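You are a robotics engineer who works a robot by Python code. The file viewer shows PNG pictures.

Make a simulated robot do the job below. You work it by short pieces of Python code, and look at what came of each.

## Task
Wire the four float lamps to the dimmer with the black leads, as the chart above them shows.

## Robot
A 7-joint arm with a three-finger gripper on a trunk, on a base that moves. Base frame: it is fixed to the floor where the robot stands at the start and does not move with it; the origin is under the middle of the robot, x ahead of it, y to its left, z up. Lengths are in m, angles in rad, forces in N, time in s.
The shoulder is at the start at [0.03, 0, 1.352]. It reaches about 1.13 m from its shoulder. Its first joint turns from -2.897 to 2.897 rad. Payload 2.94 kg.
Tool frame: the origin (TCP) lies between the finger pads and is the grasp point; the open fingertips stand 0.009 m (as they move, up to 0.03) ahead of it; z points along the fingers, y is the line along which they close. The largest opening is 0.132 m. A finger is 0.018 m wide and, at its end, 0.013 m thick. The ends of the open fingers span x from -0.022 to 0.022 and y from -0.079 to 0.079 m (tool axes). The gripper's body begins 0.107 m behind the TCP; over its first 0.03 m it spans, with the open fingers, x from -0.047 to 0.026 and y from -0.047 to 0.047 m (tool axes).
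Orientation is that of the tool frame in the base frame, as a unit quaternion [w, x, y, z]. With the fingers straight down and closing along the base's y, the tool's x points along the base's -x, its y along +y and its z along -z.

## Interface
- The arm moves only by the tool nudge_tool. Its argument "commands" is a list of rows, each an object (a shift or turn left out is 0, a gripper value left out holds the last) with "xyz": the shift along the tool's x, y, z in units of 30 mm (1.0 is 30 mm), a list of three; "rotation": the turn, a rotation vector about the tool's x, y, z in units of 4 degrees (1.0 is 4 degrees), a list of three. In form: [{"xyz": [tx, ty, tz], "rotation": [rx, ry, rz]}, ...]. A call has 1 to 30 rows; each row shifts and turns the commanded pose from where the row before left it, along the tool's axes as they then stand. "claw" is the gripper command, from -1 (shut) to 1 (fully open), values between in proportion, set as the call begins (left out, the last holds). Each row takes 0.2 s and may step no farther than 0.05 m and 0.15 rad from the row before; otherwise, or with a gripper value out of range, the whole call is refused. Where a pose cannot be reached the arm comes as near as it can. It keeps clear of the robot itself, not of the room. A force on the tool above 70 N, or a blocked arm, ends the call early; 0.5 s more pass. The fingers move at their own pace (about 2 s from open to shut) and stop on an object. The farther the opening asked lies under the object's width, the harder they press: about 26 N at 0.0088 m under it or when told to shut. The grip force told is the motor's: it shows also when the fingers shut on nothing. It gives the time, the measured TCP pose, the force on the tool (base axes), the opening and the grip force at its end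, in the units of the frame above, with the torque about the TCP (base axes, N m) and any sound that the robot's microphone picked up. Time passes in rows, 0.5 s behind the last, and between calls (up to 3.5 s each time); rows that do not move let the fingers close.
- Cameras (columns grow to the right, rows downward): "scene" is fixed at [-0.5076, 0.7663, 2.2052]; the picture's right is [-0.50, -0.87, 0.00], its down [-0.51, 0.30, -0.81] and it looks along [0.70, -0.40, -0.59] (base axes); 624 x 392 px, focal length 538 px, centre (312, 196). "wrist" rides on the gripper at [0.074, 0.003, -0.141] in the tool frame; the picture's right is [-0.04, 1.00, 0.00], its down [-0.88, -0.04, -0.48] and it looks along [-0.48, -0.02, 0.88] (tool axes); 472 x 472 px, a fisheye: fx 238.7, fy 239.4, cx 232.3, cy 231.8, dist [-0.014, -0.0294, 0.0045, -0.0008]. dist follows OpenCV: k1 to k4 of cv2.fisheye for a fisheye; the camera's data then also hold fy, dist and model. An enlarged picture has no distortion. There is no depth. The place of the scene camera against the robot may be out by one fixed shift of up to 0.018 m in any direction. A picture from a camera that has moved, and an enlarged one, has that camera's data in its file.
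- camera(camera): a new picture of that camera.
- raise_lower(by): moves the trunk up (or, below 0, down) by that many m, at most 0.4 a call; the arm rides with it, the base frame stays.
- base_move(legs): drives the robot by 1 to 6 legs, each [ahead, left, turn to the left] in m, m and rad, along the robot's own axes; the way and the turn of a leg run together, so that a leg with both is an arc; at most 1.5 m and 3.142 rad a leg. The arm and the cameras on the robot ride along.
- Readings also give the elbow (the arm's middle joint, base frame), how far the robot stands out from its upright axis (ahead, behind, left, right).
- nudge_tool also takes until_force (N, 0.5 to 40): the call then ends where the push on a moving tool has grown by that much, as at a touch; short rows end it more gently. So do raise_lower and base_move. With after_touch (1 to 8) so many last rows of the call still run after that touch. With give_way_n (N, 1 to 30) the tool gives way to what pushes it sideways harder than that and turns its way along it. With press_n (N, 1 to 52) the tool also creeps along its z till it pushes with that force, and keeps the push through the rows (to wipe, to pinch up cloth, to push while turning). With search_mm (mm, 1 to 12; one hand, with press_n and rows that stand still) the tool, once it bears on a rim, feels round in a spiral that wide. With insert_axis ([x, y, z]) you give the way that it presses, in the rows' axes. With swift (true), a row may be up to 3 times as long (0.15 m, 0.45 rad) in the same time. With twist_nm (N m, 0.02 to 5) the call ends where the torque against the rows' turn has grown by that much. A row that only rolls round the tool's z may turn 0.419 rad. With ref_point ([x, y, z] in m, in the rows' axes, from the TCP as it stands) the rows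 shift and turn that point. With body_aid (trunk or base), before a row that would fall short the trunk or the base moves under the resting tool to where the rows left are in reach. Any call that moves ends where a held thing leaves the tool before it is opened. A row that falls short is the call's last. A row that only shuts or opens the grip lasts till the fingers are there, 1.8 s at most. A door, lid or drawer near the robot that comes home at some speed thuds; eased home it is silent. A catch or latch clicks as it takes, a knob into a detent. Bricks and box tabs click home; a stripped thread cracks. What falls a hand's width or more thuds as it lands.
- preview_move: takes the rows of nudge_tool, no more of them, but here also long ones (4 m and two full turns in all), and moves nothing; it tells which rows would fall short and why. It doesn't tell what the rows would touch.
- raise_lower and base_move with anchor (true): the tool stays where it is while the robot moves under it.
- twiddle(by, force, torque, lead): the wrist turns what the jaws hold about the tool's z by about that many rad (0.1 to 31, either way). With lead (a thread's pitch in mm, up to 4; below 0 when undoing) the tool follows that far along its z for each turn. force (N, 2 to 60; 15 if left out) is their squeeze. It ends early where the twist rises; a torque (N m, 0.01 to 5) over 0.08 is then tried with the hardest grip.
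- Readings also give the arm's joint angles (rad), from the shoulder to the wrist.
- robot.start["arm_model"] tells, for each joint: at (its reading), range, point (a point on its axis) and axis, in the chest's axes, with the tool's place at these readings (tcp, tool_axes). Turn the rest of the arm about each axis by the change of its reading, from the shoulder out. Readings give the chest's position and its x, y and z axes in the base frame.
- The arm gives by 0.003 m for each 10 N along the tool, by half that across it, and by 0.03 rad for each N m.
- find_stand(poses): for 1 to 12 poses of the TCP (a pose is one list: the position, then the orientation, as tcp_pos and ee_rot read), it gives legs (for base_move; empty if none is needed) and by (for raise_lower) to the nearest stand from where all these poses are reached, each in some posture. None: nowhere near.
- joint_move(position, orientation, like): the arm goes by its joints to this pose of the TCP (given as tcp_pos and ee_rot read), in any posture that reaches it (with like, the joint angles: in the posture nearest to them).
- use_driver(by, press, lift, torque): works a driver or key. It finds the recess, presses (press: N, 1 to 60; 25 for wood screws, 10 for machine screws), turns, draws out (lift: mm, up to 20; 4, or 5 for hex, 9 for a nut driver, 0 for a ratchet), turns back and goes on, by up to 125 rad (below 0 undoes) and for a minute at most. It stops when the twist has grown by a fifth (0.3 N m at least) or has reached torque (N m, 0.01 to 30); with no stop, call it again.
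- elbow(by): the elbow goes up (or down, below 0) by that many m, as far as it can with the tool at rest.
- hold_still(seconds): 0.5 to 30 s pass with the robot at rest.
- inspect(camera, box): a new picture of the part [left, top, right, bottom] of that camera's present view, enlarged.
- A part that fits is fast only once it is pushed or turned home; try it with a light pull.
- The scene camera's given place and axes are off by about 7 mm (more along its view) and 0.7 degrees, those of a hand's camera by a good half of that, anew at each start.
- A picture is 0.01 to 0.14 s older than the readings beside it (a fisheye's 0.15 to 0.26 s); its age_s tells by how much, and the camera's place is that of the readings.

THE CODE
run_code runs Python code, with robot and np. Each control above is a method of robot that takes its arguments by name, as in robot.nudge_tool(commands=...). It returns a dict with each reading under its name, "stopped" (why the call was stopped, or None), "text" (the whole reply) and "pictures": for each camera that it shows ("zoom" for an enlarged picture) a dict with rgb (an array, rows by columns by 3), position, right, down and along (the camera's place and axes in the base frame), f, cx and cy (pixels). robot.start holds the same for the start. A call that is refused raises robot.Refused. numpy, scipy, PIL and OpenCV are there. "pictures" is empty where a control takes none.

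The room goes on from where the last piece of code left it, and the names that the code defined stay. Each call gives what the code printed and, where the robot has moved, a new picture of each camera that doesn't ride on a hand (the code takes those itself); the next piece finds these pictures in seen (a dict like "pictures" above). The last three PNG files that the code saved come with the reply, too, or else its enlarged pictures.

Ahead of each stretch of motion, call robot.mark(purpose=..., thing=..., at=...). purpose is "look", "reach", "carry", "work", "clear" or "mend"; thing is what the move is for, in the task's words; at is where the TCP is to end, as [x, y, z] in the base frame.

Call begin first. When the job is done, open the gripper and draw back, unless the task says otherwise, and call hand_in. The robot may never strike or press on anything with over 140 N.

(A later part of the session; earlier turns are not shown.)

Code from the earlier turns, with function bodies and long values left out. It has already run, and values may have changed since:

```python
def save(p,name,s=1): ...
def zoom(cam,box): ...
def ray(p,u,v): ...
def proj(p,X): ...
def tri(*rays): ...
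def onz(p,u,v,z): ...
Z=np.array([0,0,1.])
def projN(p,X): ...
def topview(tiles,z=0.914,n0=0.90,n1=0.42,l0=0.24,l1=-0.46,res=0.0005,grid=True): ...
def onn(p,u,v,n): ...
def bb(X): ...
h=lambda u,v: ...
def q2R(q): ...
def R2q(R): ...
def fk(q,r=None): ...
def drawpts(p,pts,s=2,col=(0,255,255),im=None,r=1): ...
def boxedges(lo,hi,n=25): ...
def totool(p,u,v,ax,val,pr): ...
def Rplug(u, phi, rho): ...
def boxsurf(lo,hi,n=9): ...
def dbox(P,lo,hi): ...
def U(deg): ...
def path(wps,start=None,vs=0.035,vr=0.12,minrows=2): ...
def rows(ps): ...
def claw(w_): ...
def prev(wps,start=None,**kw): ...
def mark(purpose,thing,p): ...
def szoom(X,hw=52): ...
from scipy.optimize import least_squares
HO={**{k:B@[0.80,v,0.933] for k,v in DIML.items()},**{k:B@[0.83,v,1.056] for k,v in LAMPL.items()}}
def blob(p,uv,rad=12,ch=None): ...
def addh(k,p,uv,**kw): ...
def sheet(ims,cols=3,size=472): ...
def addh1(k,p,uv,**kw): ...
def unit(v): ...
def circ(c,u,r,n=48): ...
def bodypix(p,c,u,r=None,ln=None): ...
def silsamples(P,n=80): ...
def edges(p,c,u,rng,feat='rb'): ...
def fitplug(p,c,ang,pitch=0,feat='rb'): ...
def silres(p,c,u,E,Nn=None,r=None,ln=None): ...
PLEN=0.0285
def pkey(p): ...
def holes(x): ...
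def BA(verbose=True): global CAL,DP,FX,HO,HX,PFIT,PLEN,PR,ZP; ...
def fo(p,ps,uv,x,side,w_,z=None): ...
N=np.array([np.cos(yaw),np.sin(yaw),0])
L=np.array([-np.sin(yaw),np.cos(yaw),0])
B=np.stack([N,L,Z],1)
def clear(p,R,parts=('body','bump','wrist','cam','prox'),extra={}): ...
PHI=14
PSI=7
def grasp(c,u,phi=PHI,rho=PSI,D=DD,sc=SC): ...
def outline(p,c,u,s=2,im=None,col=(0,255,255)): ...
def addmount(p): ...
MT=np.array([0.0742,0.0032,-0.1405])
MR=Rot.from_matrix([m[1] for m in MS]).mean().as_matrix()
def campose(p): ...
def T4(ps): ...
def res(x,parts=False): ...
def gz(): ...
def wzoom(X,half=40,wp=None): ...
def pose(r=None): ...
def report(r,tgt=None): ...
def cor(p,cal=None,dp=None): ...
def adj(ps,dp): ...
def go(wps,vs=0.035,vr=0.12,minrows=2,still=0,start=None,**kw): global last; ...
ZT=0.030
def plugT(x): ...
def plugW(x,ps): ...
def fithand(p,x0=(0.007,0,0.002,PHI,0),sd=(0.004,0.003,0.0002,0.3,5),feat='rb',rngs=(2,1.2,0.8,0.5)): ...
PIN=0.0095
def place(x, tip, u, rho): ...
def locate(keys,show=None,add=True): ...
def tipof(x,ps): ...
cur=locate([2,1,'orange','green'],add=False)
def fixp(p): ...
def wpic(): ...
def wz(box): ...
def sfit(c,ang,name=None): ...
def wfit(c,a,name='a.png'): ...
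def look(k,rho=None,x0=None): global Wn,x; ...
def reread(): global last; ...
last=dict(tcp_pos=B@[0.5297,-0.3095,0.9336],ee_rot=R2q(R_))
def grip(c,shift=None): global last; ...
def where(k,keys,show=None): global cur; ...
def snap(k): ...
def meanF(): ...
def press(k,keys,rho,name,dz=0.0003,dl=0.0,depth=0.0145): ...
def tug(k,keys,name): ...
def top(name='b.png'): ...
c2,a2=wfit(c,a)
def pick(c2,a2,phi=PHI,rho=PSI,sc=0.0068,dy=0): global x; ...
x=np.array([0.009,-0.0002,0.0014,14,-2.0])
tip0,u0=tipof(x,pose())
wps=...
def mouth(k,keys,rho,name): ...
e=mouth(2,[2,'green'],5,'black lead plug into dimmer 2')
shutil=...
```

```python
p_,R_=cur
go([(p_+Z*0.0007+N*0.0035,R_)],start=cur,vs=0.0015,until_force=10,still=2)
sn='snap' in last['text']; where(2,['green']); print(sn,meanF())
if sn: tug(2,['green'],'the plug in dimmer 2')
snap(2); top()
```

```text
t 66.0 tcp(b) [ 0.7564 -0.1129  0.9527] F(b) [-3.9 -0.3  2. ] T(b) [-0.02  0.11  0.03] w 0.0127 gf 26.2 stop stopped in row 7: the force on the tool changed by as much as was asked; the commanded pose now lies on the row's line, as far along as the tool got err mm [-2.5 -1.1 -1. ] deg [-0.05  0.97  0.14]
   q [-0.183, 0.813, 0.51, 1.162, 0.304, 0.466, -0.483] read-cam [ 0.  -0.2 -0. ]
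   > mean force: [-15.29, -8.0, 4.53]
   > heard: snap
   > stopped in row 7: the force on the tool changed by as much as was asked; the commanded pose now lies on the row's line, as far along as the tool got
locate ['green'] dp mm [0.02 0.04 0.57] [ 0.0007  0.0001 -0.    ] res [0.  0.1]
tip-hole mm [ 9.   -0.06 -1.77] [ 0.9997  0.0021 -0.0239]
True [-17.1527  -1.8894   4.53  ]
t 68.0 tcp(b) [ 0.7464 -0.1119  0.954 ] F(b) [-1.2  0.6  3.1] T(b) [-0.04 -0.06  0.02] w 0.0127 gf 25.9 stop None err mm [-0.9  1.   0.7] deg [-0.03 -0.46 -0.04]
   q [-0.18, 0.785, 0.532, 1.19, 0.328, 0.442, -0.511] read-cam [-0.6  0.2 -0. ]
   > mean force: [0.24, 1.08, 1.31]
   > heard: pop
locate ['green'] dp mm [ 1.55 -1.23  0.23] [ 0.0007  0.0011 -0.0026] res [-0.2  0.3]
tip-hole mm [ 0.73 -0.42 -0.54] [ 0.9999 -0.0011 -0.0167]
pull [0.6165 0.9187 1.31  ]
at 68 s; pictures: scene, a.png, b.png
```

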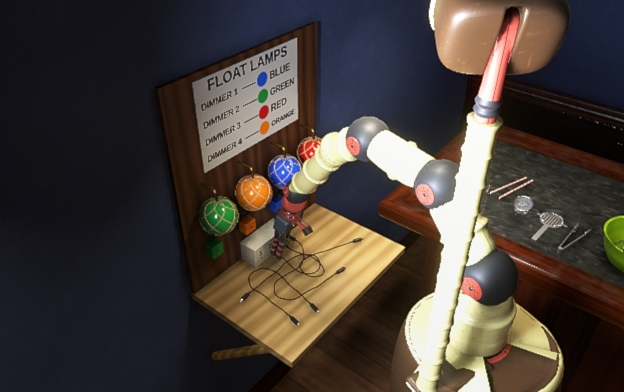

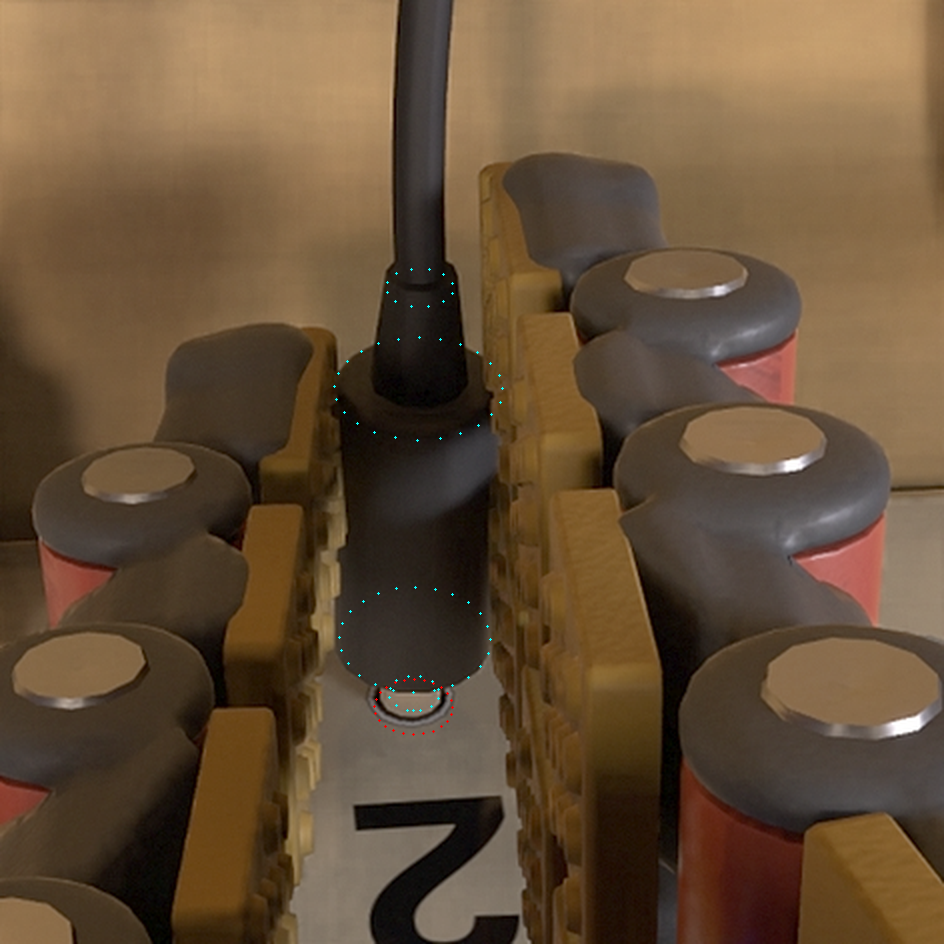

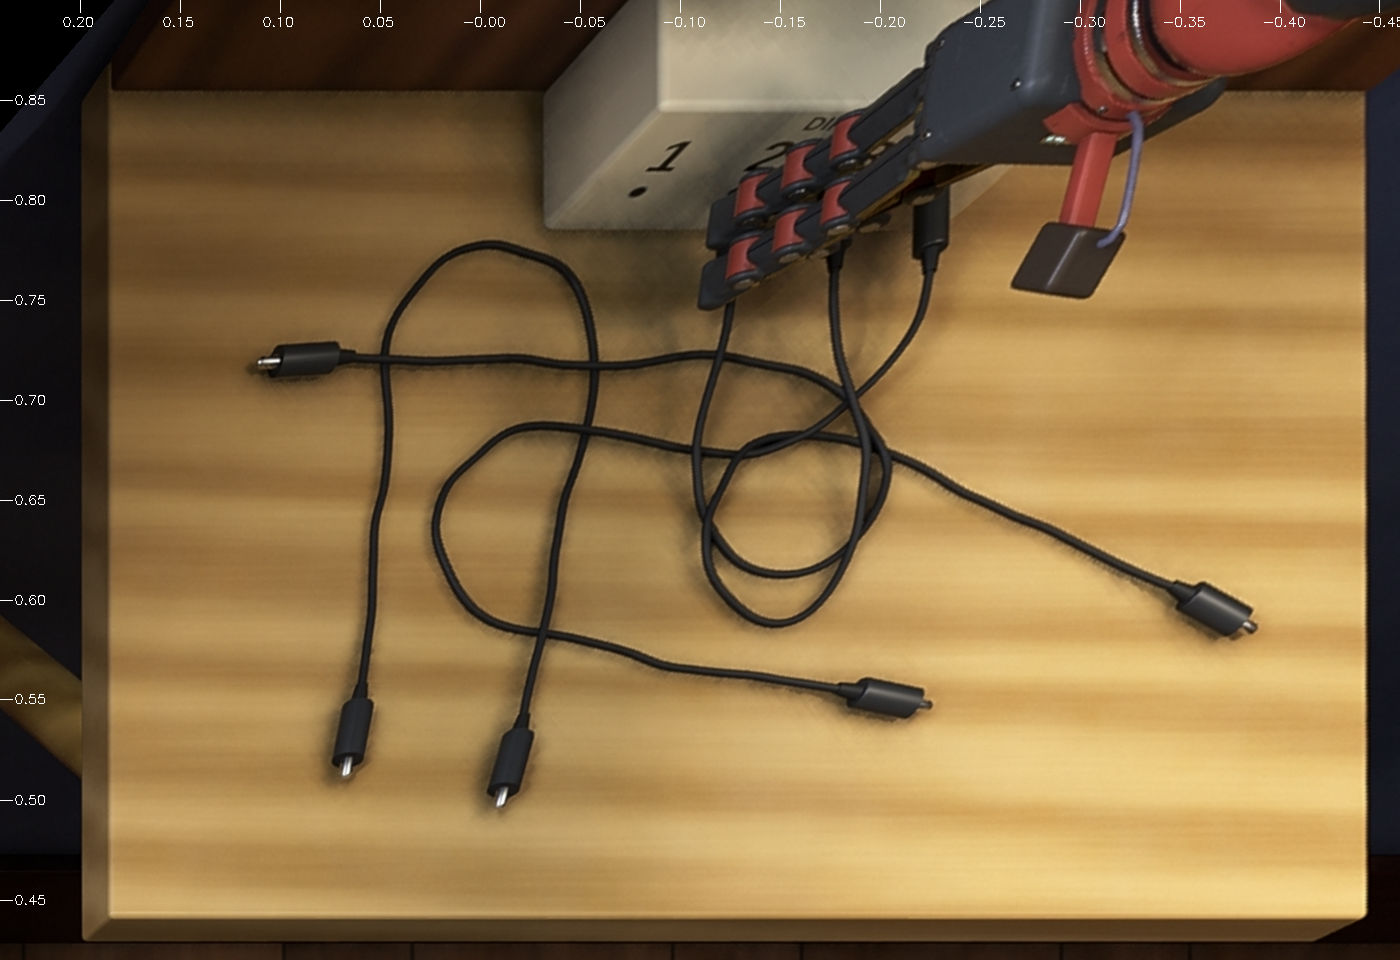

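```python
def meanF(): return bb(last['ft_force'] if last['stopped'] else last.get('mean force',last['ft_force']))
p_,R_=cur
mark('mend','black lead plug into dimmer 2',p_+N*0.0085)
go([(p_+N*0.0145+Z*0.0005,R_)],start=cur,vs=0.002,until_force=20,still=2)
sn='snap' in last['text']; where(2,['green']); print(sn,meanF()); snap(2)
```

```text
t 70.6 tcp(b) [ 0.7532 -0.1118  0.9507] F(b) [-18.1  -2.4   2.7] T(b) [-0.05  0.34 -0.06] w 0.0125 gf 26.2 stop None err mm [-9.3  1.4 -4.1] deg [0.05 1.41 0.12]
   q [-0.185, 0.831, 0.501, 1.148, 0.284, 0.489, -0.459] read-cam [-0.1  0.3  0.3]
   > mean force: [-16.0, -8.54, 2.66]
locate ['green'] dp mm [ 0.33 -0.27 -0.2 ] [-0.0002  0.0002 -0.0005] res [-0.1  0. ]
tip-hole mm [ 5.52  0.79 -5.28] [ 0.9991  0.0005 -0.0417]
False [-18.0105  -2.1341   2.66  ]
at 71 s; pictures: scene, a.png
```

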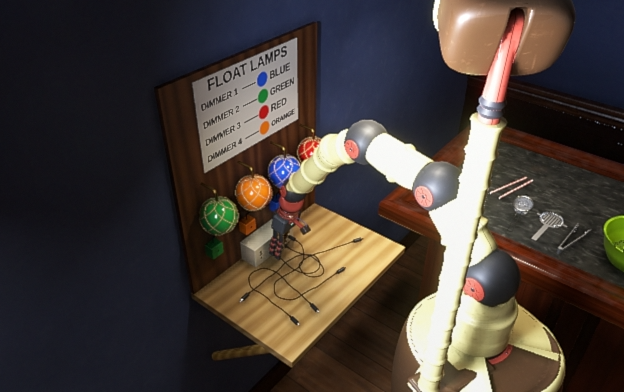

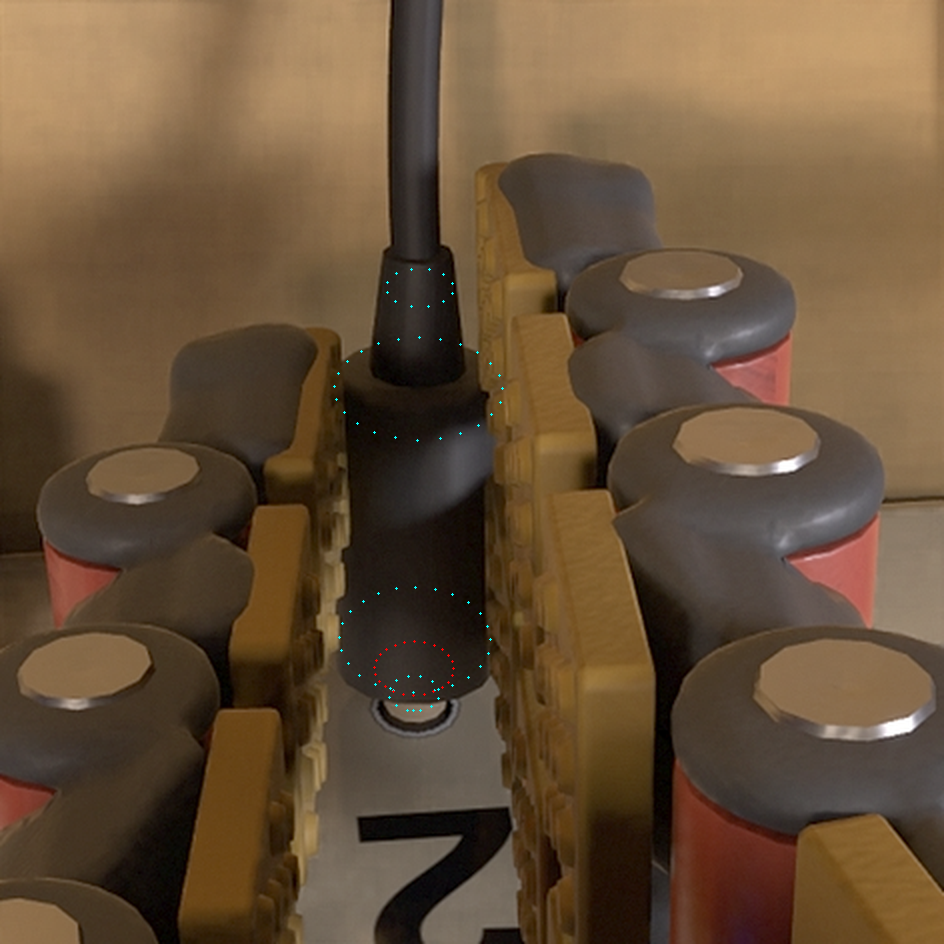

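```python
def fitpts(p,rel,pin,x0,sd,extra=None):
    q=cor(p); x0=np.array(x0,float)
    def f(x):
        c,u=plugW(x,p['pose'])
        r=[(proj(q,c-u*(PLEN/2+0.0097))-h(*rel))/0.7,(proj(q,c+u*(PLEN/2+0.0072))-h(*pin))/0.7,(x-x0)/np.array(sd)]
        if extra: r.append(extra(x))
        return np.concatenate(r)
    s=least_squares(f,x0,x_scale=[.001,.001,.001,2,2]); x=s.x; print('pts fit s,y,D',np.round(x[:3]*1000,2),np.round(x[3:],1),np.round(s.fun,1)); return x
Wc=wz([190,170,290,270]); curc=cur
xa=fitpts(Wc,(419,288),(414,693),x,(0.01,0.003,0.0001,10,5))
xb=fitpts(Wc,(418,260),(415,701),x,(0.01,0.003,0.01,20,5),extra=lambda x:np.array([((tipof(x,curc)[0]-HO[2])@N-0.002)/0.0005]))
print(bb(tipof(xb,curc)[0]-HO[2]))
p_,R_=cur
mark('mend','black lead plug clear of dimmer 2',p_-N*0.016)
go([(p_-N*0.025,R_)],start=cur,vs=0.005,still=2)
where(2,[2,'green'])
Wn=wz([190,170,290,270]); q=cor(Wn); q['rgb']=(255*(q['rgb']/255.)**0.6).astype(np.uint8); save(outline(q,*plugW(xb,Wn['pose'])),'a.png')
S=szoom(HO[2]-N*0.03,26); save(outline(cor(S),*plugW(xb,cur)),'b.png')
```

```text
pts fit s,y,D [ 9.25 -0.21  1.29] [14.5 -2.5] [ 0. -0. -0.  0.  0. -0. -0.  0.  0.]
pts fit s,y,D [ 5.86 -0.12  4.04] [10.5 -2.3] [ 0.  -0.  -0.  -0.  -0.3  0.   0.3 -0.2  0.1  0. ]
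[ 0.002   0.0004 -0.0006]
t 72.1 tcp(b) [ 0.7419 -0.1117  0.952 ] F(b) [0.9 0.2 1.4] T(b) [ 0.01 -0.01  0.02] w 0.0001 gf 21.4 stop stopped in row 7: the held thing left the tool; the commanded pose is now the measured one err mm [13.5  0.4  1.5] deg [-0.14 -1.39  0.05]
   q [-0.18, 0.775, 0.541, 1.203, 0.332, 0.431, -0.517] read-cam [-0.1  0.1  0.1]
   > stopped in row 7: the held thing left the tool; the commanded pose is now the measured one
locate ['green'] dp mm [ 0.9  -0.7   0.57] [ 0.001   0.0007 -0.0015] res [-0.1  0.2]
tip-hole mm [-4.44  0.35 -2.24] [ 0.9998 -0.0003 -0.0177]
at 72 s; pictures: scene, a.png, b.png
```

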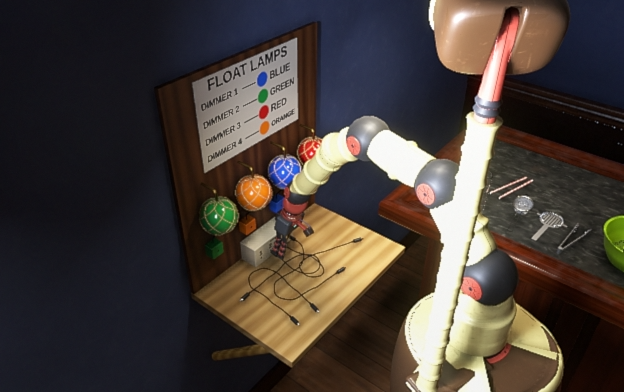

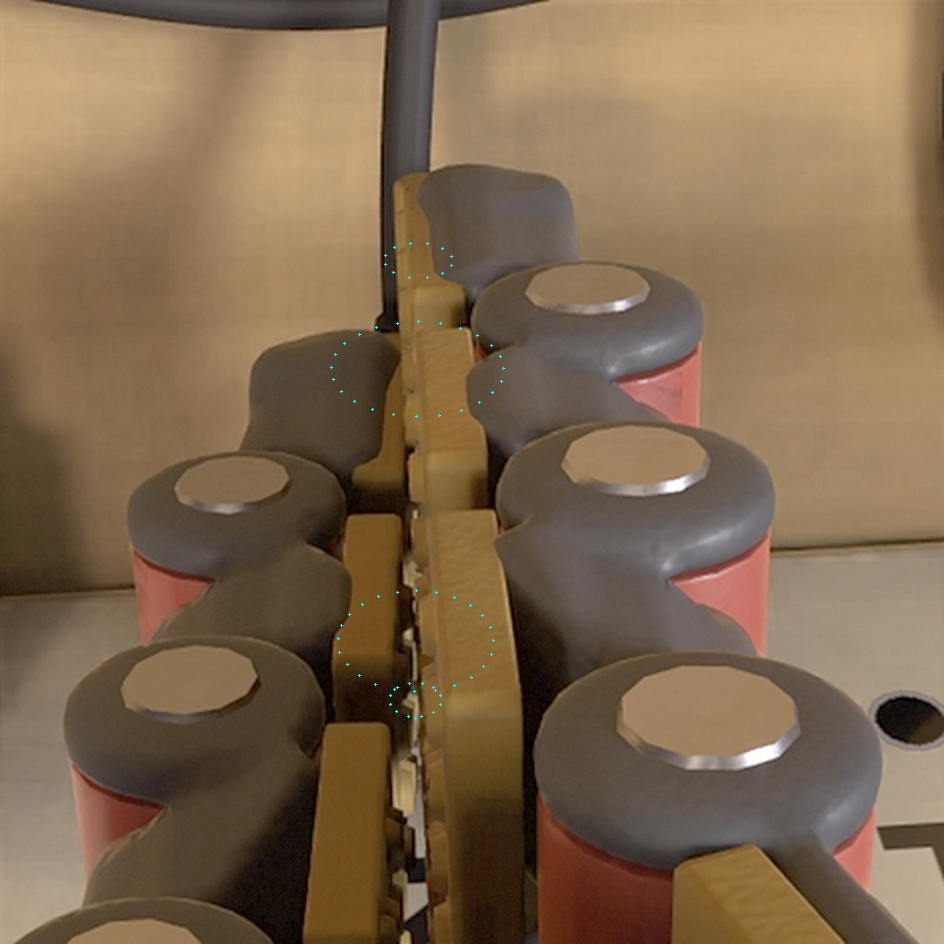

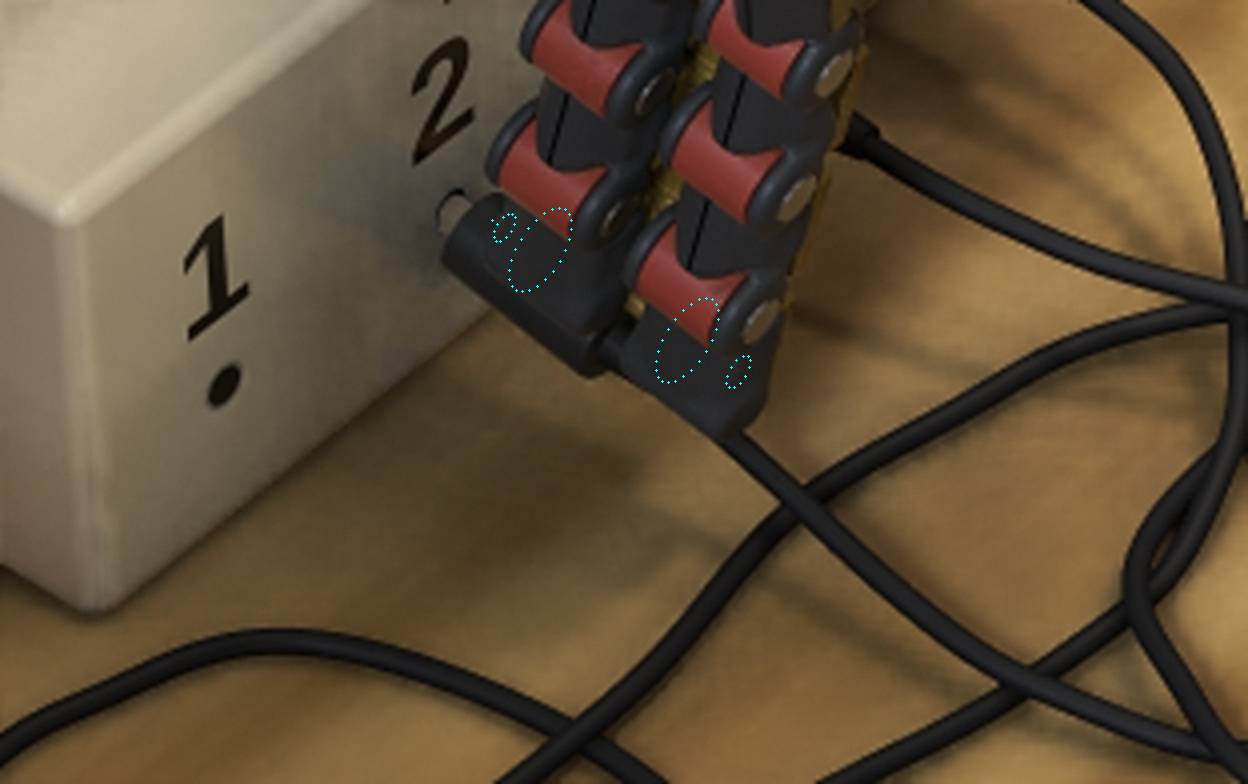

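```python
mark('mend','black lead plug hanging in dimmer 2',pose()[0])
grip(claw(0.028))
Wn=wz([190,170,290,270]); q=cor(Wn); q['rgb']=(255*(q['rgb']/255.)**0.6).astype(np.uint8); save(q,'a.png',2)
S=szoom(HO[2]-N*0.03,26); save(S,'b.png',2)
```

```text
t 73.4 tcp(b) [ 0.742  -0.1123  0.9521] F(b) [0.2 0.  0.3] T(b) [-0.04  0.03  0.04] w 0.0281 gf 0.0 stop None
   q [-0.18, 0.773, 0.541, 1.203, 0.33, 0.433, -0.513] read-cam [-0.   0.   0.1]
   > mean force: [0.43, -0.07, 0.1]
at 73 s; pictures: scene, a.png, b.png
```

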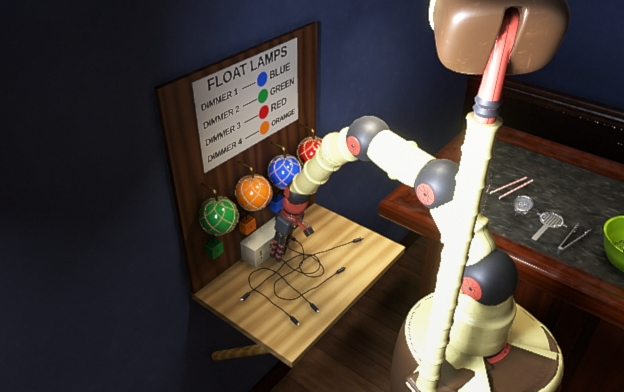

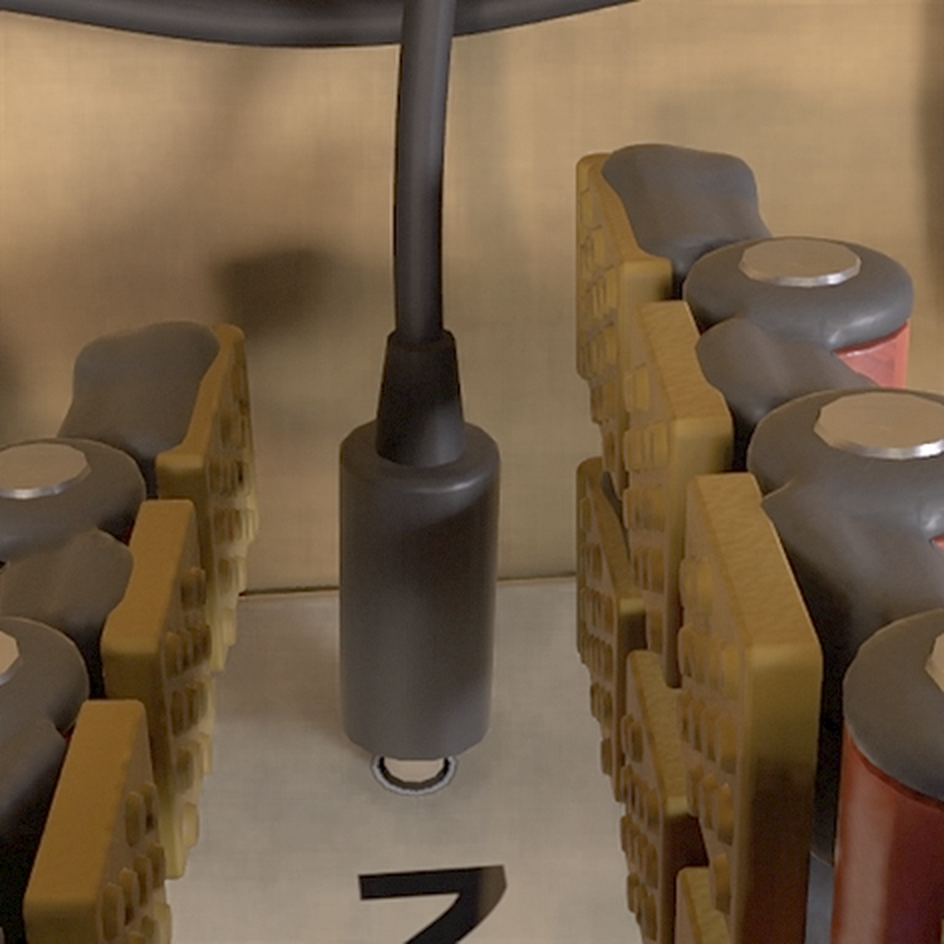

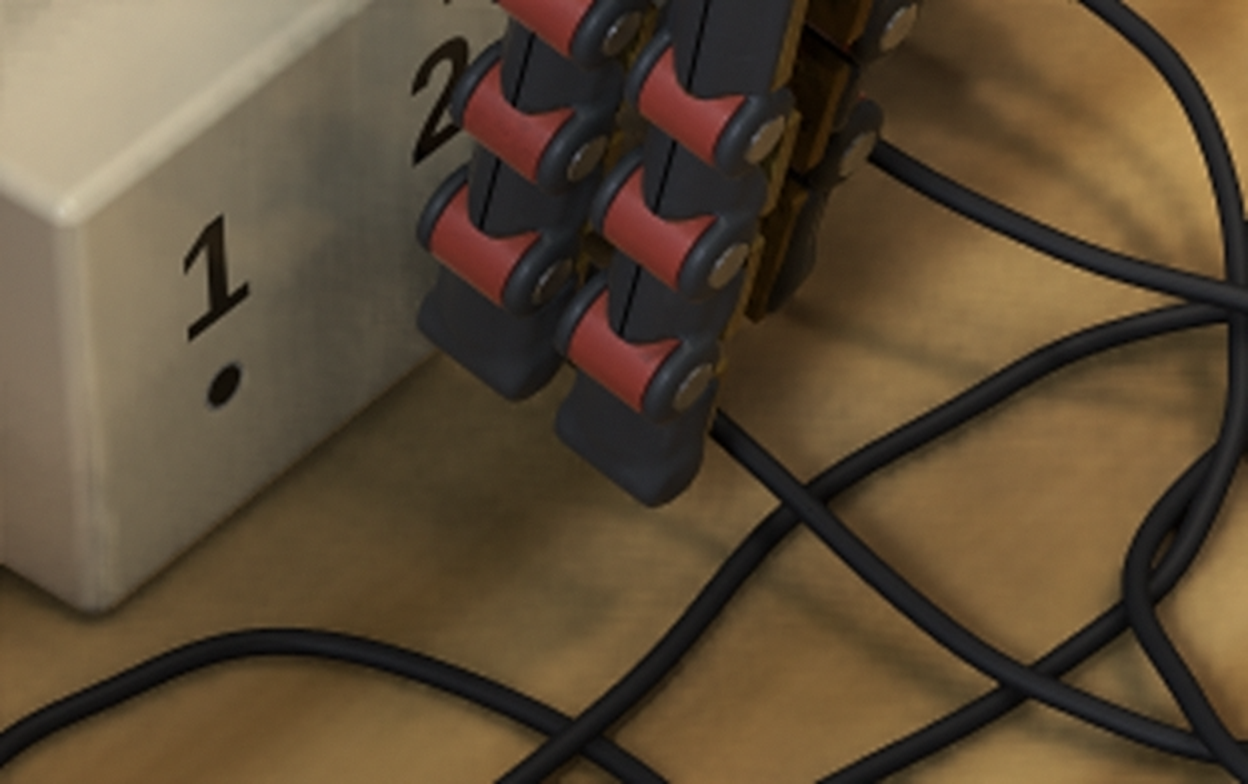

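```python
cur=locate(['green'],add=False)
def setpose(p,ps):
    p=dict(p); p['position']=ps[0]+ps[1]@MT; p['right'],p['down'],p['along']=(ps[1]@MR).T; p['pose']=ps; return p
# tie the pose to the ring of hole 2
f=lambda d:np.r_[(proj(cor(setpose(Wn,(cur[0]+d,cur[1]))),HO[2])-h(414,767))/0.5,d/0.0006]
d=least_squares(f,np.zeros(3),x_scale=.001).x; cur=(cur[0]+d,cur[1]); print(bb(d))
q=cor(setpose(Wn,cur))
def pl(y):
    u=unit(U(y[4])+Z*np.tan(np.radians(y[3]))); return HO[2]+L*y[1]+Z*y[2]-u*(y[0]+PLEN/2),u
y=np.array([0.006,0,0,15,-2.])
for rng in (14,8,5,3):
    E,Nn=edges(q,*pl(y),rng,'v')
    def f(y):
        r=silres(q,*pl(y),E); c,u=pl(y)
        return np.r_[np.sign(r)*np.sqrt(np.log1p(r**2))*.5,y[1:3]/0.0004,(proj(q,c-u*(PLEN/2+0.0097))-h(421,339))/0.5,silres(cor(S),c,u,np.array([h(443,262),h(515,320),h(588,376),h(447,238),h(470,210)]))/1.0]
    y=least_squares(f,y,x_scale=[.001,.001,.001,2,2]).x
print(y); ch,uh=pl(y); print(bb(ch),bb(uh))
save(outline(q,ch,uh),'a.png')
for phi in (0,5,10,14):
    G=grasp(ch,uh,phi=phi,rho=5,D=0.005,sc=0.006); T=np.array([bb(G[0]+G[1]@[a,b,ZT]) for a in (-.022,.022) for b in (-.027,.027)])
    print(phi,clear(*G),T[:,0].max(),T[:,2].min(),clear(*grasp(HO[2]-N*PLEN/2,N,phi=phi,rho=5,D=0.005)))
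```

```text
locate ['green'] dp mm [ 0.47 -0.35  0.48] [ 0.0008  0.0003 -0.0008] res [-0.1  0.1]
[-0.      0.0001 -0.    ]
[ 0.0053  0.0001  0.     11.3529 -1.3317]
[ 0.7679 -0.1093  0.9227] [ 0.9802 -0.0228  0.1969]
0 (0.018, 'wrist/sorange') 0.7847623548930023 0.909975574083565 (-0.017, 'wrist/sblue')
5 (0.029, 'prox/dimmer') 0.7843005050136597 0.908119298624934 (-0.005, 'wrist/sorange')
10 (0.035, 'prox/dimmer') 0.7836780572452644 0.9063101099790726 (0.012, 'wrist/sblue')
14 (0.04, 'prox/dimmer') 0.7830676117576288 0.9049059290812244 (0.027, 'wrist/sorange')
at 73 s; pictures: a.png
```

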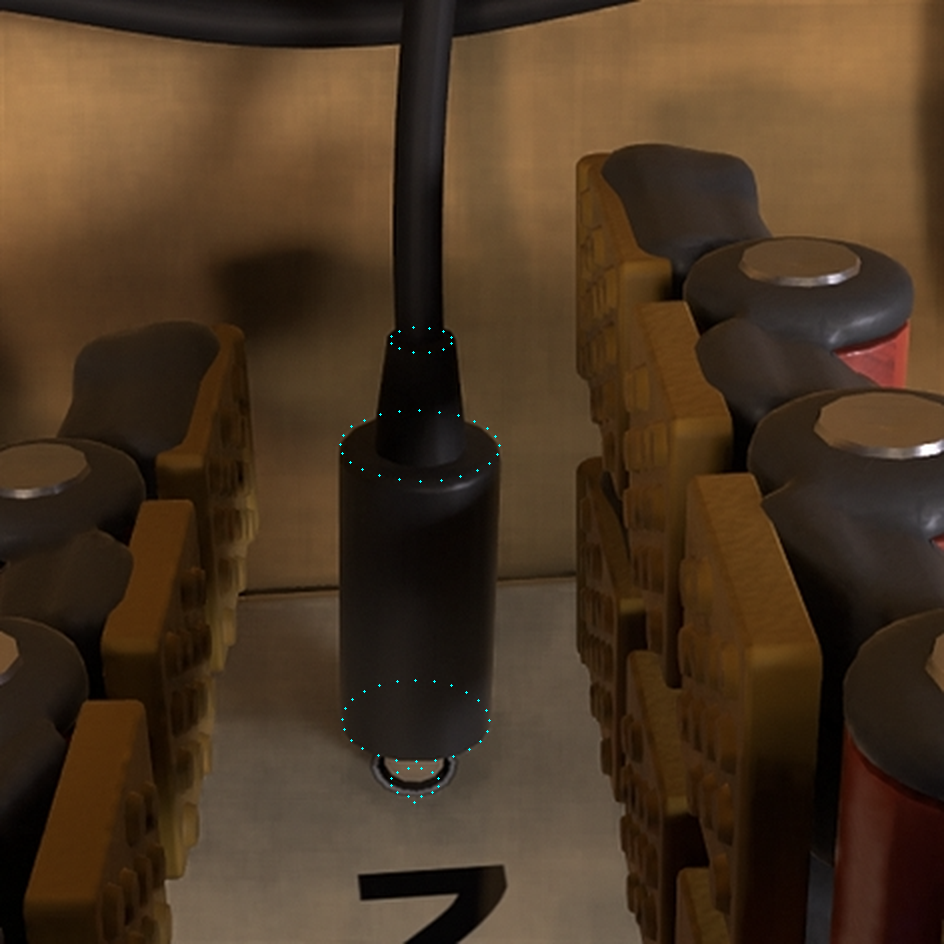

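```python
G=grasp(ch,uh,phi=13,rho=5,D=0.0048,sc=0.0066)
mark('mend','black lead plug hanging in dimmer 2',G[0])
go([G],start=cur,vs=0.004,vr=0.05,until_force=5,still=2)
Wn=wz([190,170,290,270]); q=cor(Wn); q['rgb']=(255*(q['rgb']/255.)**0.6).astype(np.uint8)
save(outline(q,ch,uh,im=outline(q,*plugW([0.0063,0,0.0048,13,0],Wn['pose']),col=(255,0,0))),'a.png')
def inhand(c,u,ps):
    ct=ps[1].T@(c-ps[0])-[0,0,ZT]; ut=ps[1].T@u; ph=np.arctan2(ut[2],-ut[0])
    return np.array([ct@[-np.cos(ph),0,np.sin(ph)],ct[1],ct@[-np.sin(ph),0,-np.cos(ph)],np.degrees(ph),np.degrees(np.arcsin(ut[1]))])
x=inhand(ch,uh,pose()); print(x); x=fithand(Wn,x,sd=(0.0006,0.001,0.0006,0.3,2),feat='v')
```

```text
t 75.7 tcp(b) [ 0.75   -0.1105  0.9436] F(b) [-1.3  0.4  0.2] T(b) [-0.03 -0.01  0.02] w 0.0281 gf 0.0 stop None err mm [-0.   0.5 -0.3] deg [-0.03 -0.34  0.07]
   q [-0.178, 0.621, 0.84, 1.112, 0.808, 0.215, -0.935] read-cam [0.  0.1 0.1]
   > mean force: [0.3, -0.12, 0.1]
[ 0.0065 -0.0005  0.0051 13.3323 -0.1027]
in hand s,y,D mm [ 6.81 -0.11  5.29] pitch,yaw [13.4 -0.3] inl 29 48
at 76 s; pictures: scene, a.png
```

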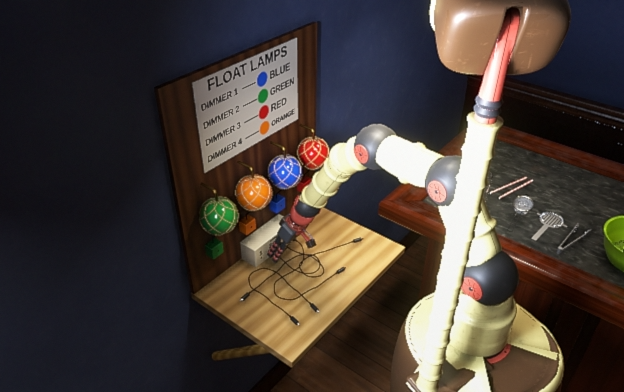

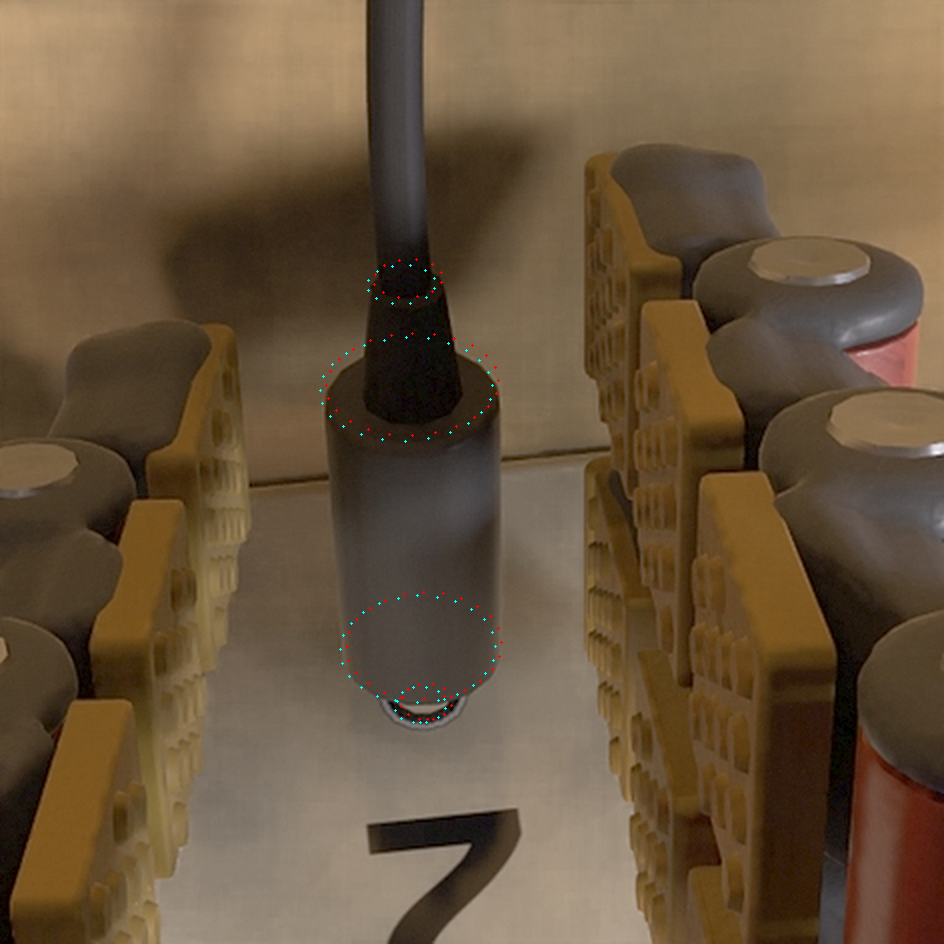

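```python
grip(-1)
Wn=wz([190,170,290,270]); x=fithand(Wn,x,sd=(0.0006,0.001,0.0006,0.3,2),feat='v')
t,u=tipof(x,pose())
wps=[place(x,t-u*0.007,u,5),place(x,HO[2]-N*0.010,N,5)]
mark('mend','black lead plug lined up on dimmer 2',wps[-1][0])
go(wps,vs=0.004,vr=0.05,until_force=8,still=2)
look(2); e=where(2,[2,'green'])
```

```text
t 76.9 tcp(b) [ 0.7504 -0.1109  0.9434] F(b) [-0.   0.2  0.2] T(b) [-0.02  0.05  0.  ] w 0.0138 gf 26.3 stop None
   q [-0.178, 0.627, 0.829, 1.117, 0.799, 0.216, -0.927] read-cam [-0.1 -0.1  0.1]
   > mean force: [-0.06, 0.07, -0.04]
in hand s,y,D mm [ 6.84 -0.13  4.9 ] pitch,yaw [13.6 -0.3] inl 32 50
t 79.1 tcp(b) [ 0.7401 -0.1109  0.9489] F(b) [ 0.6 -0.   0.2] T(b) [ 0.01 -0.   -0.01] w 0.0138 gf 25.8 stop None err mm [ 0.7  1.  -1.7] deg [-0.06  0.04 -0.15]
   q [-0.182, 0.784, 0.515, 1.241, 0.337, 0.4, -0.48] read-cam [-0.   0.3  0.2]
   > mean force: [0.03, 0.43, 0.0]
in hand s,y,D mm [ 6.65 -0.27  4.86] pitch,yaw [13.8 -0.7] inl 42 58
locate [2, 'green'] dp mm [ 0.45 -1.84  1.33] [-0.0007 -0.0017  0.0012] res [-0.7  0.6  0.2 -0.2]
tip-hole mm [-9.03 -1.21 -0.56] [ 1.     -0.0077 -0.0029]
at 79 s; pictures: scene, a.png, b.png, c.png
```

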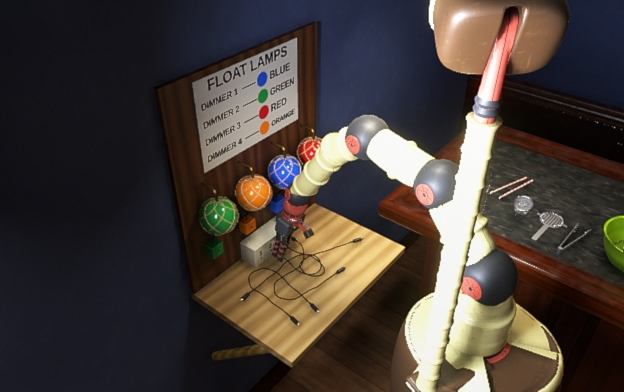

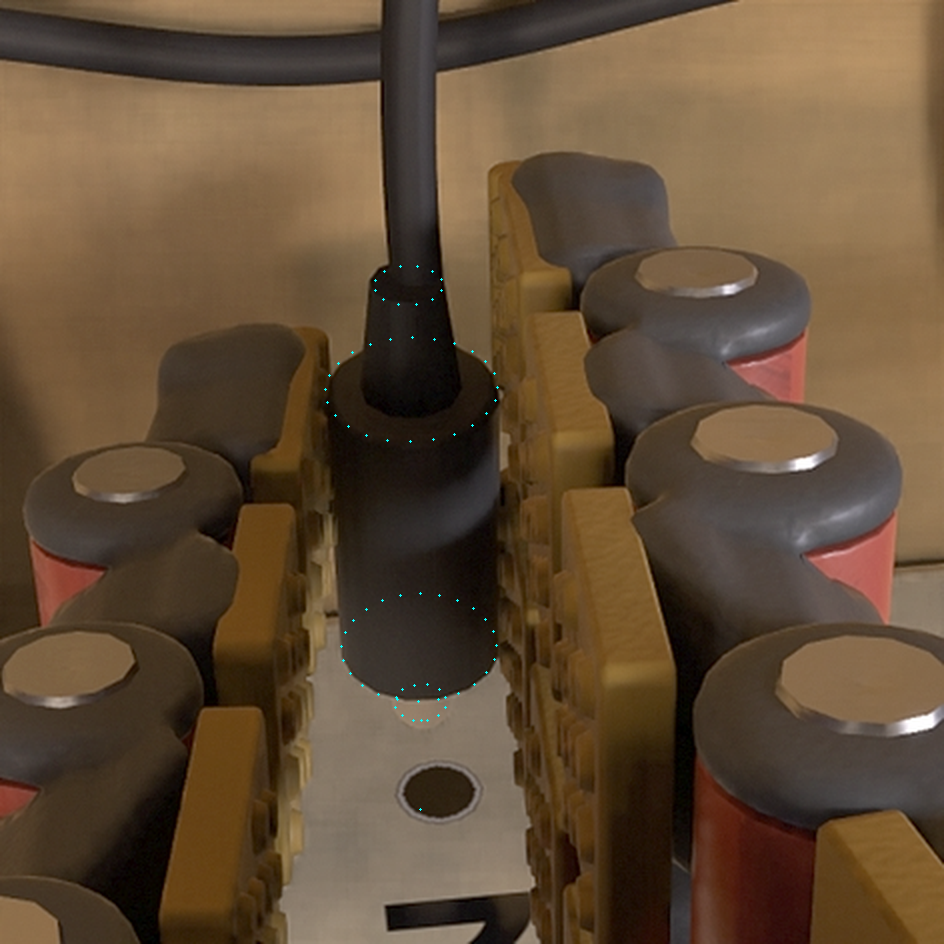

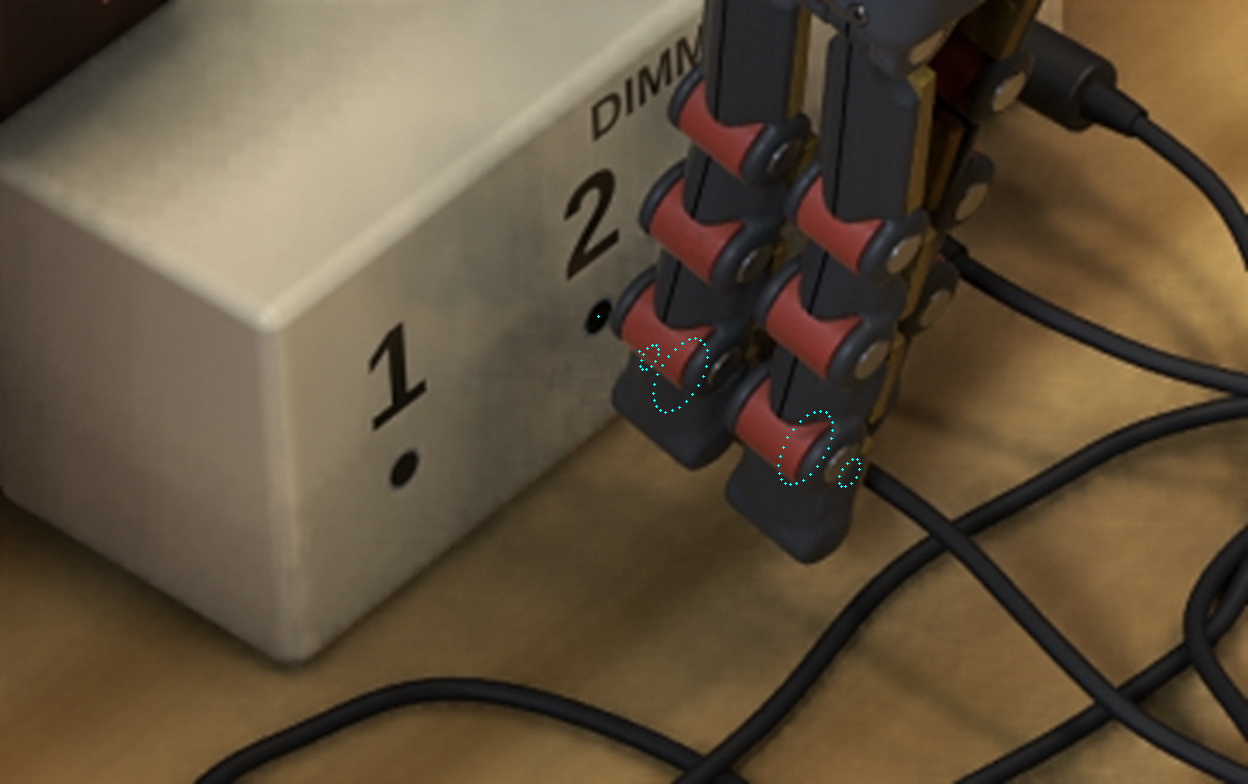

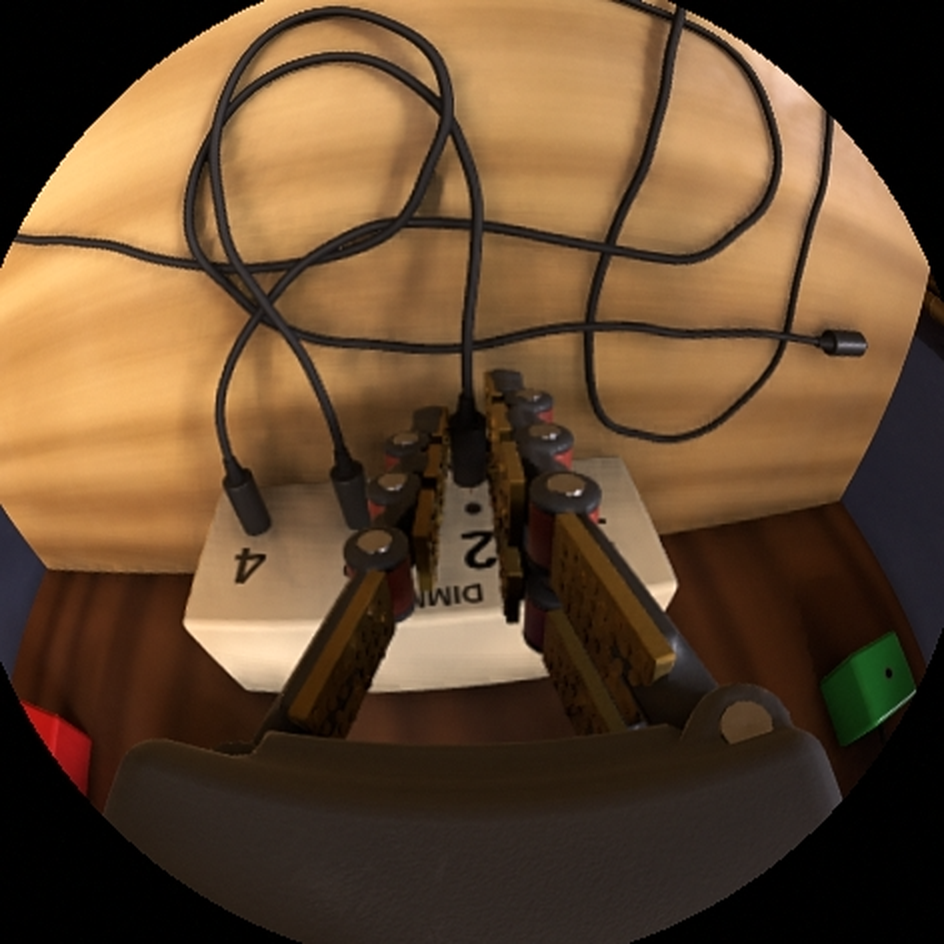

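```python
def mouth(k,keys,rho,name,dz=0.0006):
    where(k,keys,'c.png')
    mark('work',name,place(x,HO[k]+N*PIN,N,rho)[0])
    go([place(x,HO[k]-N*0.0037+Z*dz,N,rho)],start=cur,vs=0.003,until_force=6,still=2)
    e=where(k,keys,'c.png'); snap(k); return e
def press(k,keys,rho,dz=0.0006,dl=0.0,depth=0.015):
    H=HO[k]+Z*dz+L*dl
    go([place(x,H+N*0.0005,N,rho),place(x,H+N*depth,N,rho)],start=cur,vs=0.002,until_force=18,still=2)
    sn='snap' in last['text']; where(k,keys); print('snap',sn,meanF()); snap(k); return sn
e=mouth(2,[2,'green'],5,'black lead plug into dimmer 2')
if np.hypot(e[1],e[2])<0.0012:
    shutil.copy('a.png','b.png')
    sn=press(2,['green'],5)
```

```text
locate [2, 'green'] dp mm [ 0.45 -1.84  1.32] [-0.0007 -0.0017  0.0012] res [-0.7  0.6  0.2 -0.2]
tip-hole mm [-9.02 -1.21 -0.56] [ 1.     -0.0077 -0.0029]
t 80.5 tcp(b) [ 0.7458 -0.1107  0.9515] F(b) [ 0.4  0.5 -0.2] T(b) [-0.02 -0.   -0.04] w 0.0138 gf 25.8 stop None err mm [-0.1  1.1  0.3] deg [ 0.26  0.05 -0.07]
   q [-0.183, 0.789, 0.51, 1.227, 0.346, 0.41, -0.492] read-cam [ 0.1 -0.   0.2]
   > mean force: [0.34, -0.2, -0.4]
locate [2, 'green'] dp mm [-0.07  0.36  0.56] [0.0008 0.     0.0001] res [ 0.1 -0.   0.   0.1]
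tip-hole mm [-3.89  1.58  1.42] [ 1.     -0.0011 -0.0006]
at 81 s; pictures: scene, c.png, a.png
```

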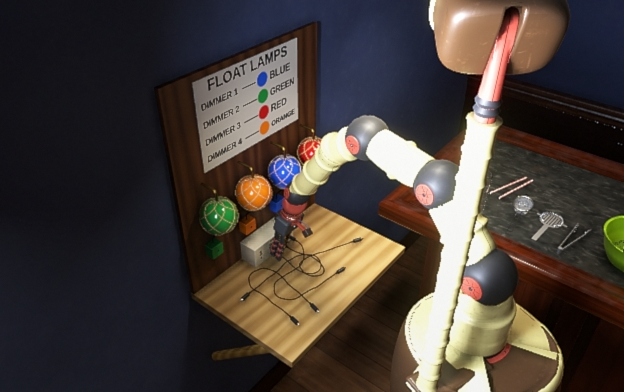

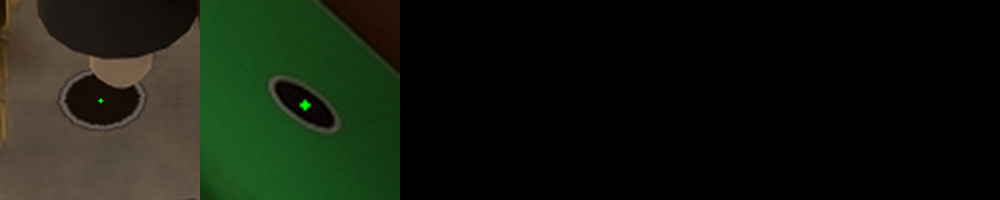

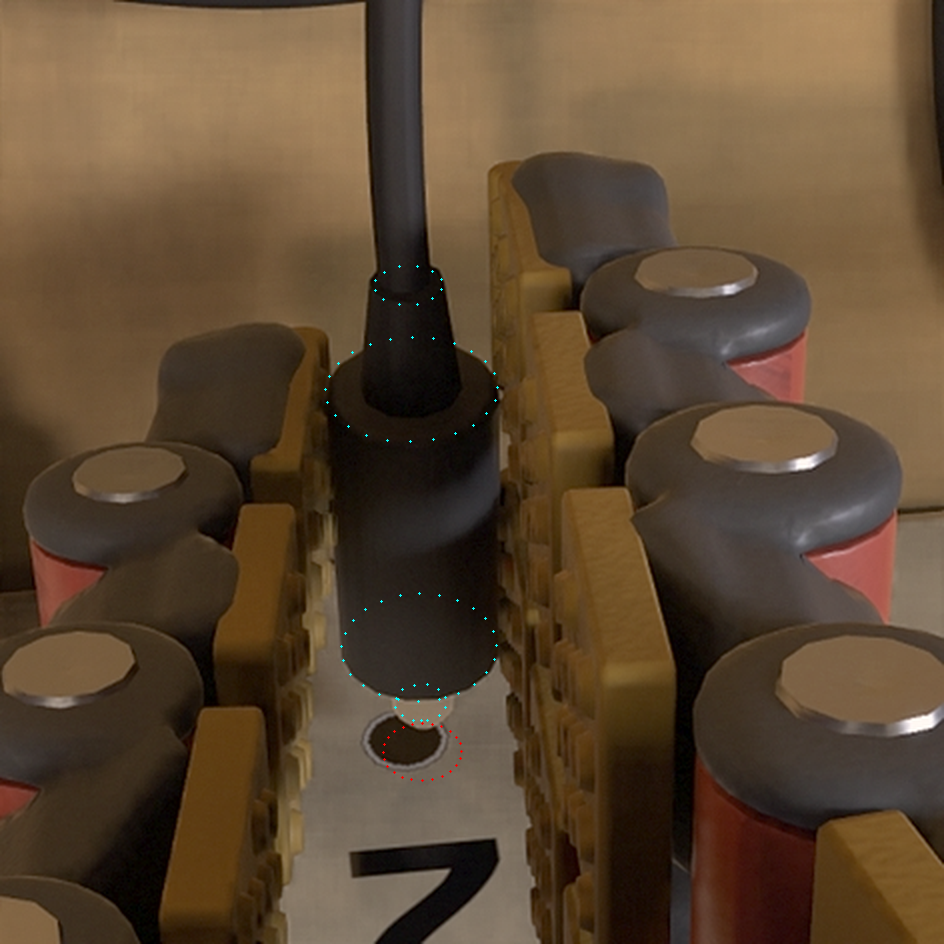

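```python
def press(k,keys,rho,dz=0.0004,dl=0.0,depth=0.015):
    H=HO[k]+Z*dz+L*dl
    go([place(x,H-N*0.0015,N,rho),place(x,H+N*0.002,N,rho),place(x,H+N*depth,N,rho)],start=cur,vs=0.002,until_force=18,still=2)
    sn='snap' in last['text']; where(k,keys); print('snap',sn,meanF()); snap(k); return sn
sn=press(2,['green'],5,dl=0.0002)
```

```text
t 83.5 tcp(b) [ 0.7581 -0.1126  0.9505] F(b) [-11.9  -4.3   3.6] T(b) [-0.08  0.15 -0.05] w 0.0138 gf 25.6 stop None err mm [-6.5 -1.  -0.5] deg [ 0.13  0.53 -0.1 ]
   q [-0.188, 0.836, 0.476, 1.18, 0.304, 0.449, -0.443] read-cam [-0.4  0.2 -0.1]
   > mean force: [-8.93, -7.4, 3.4]
   > heard: snap
locate ['green'] dp mm [ 0.19 -0.08  0.82] [ 0.0011  0.0002 -0.0003] res [0.  0.1]
tip-hole mm [ 8.47 -0.83  0.35] [ 1.     -0.0021 -0.0091]
snap True [-11.0102  -3.6443   3.4   ]
at 84 s; pictures: scene, a.png
```

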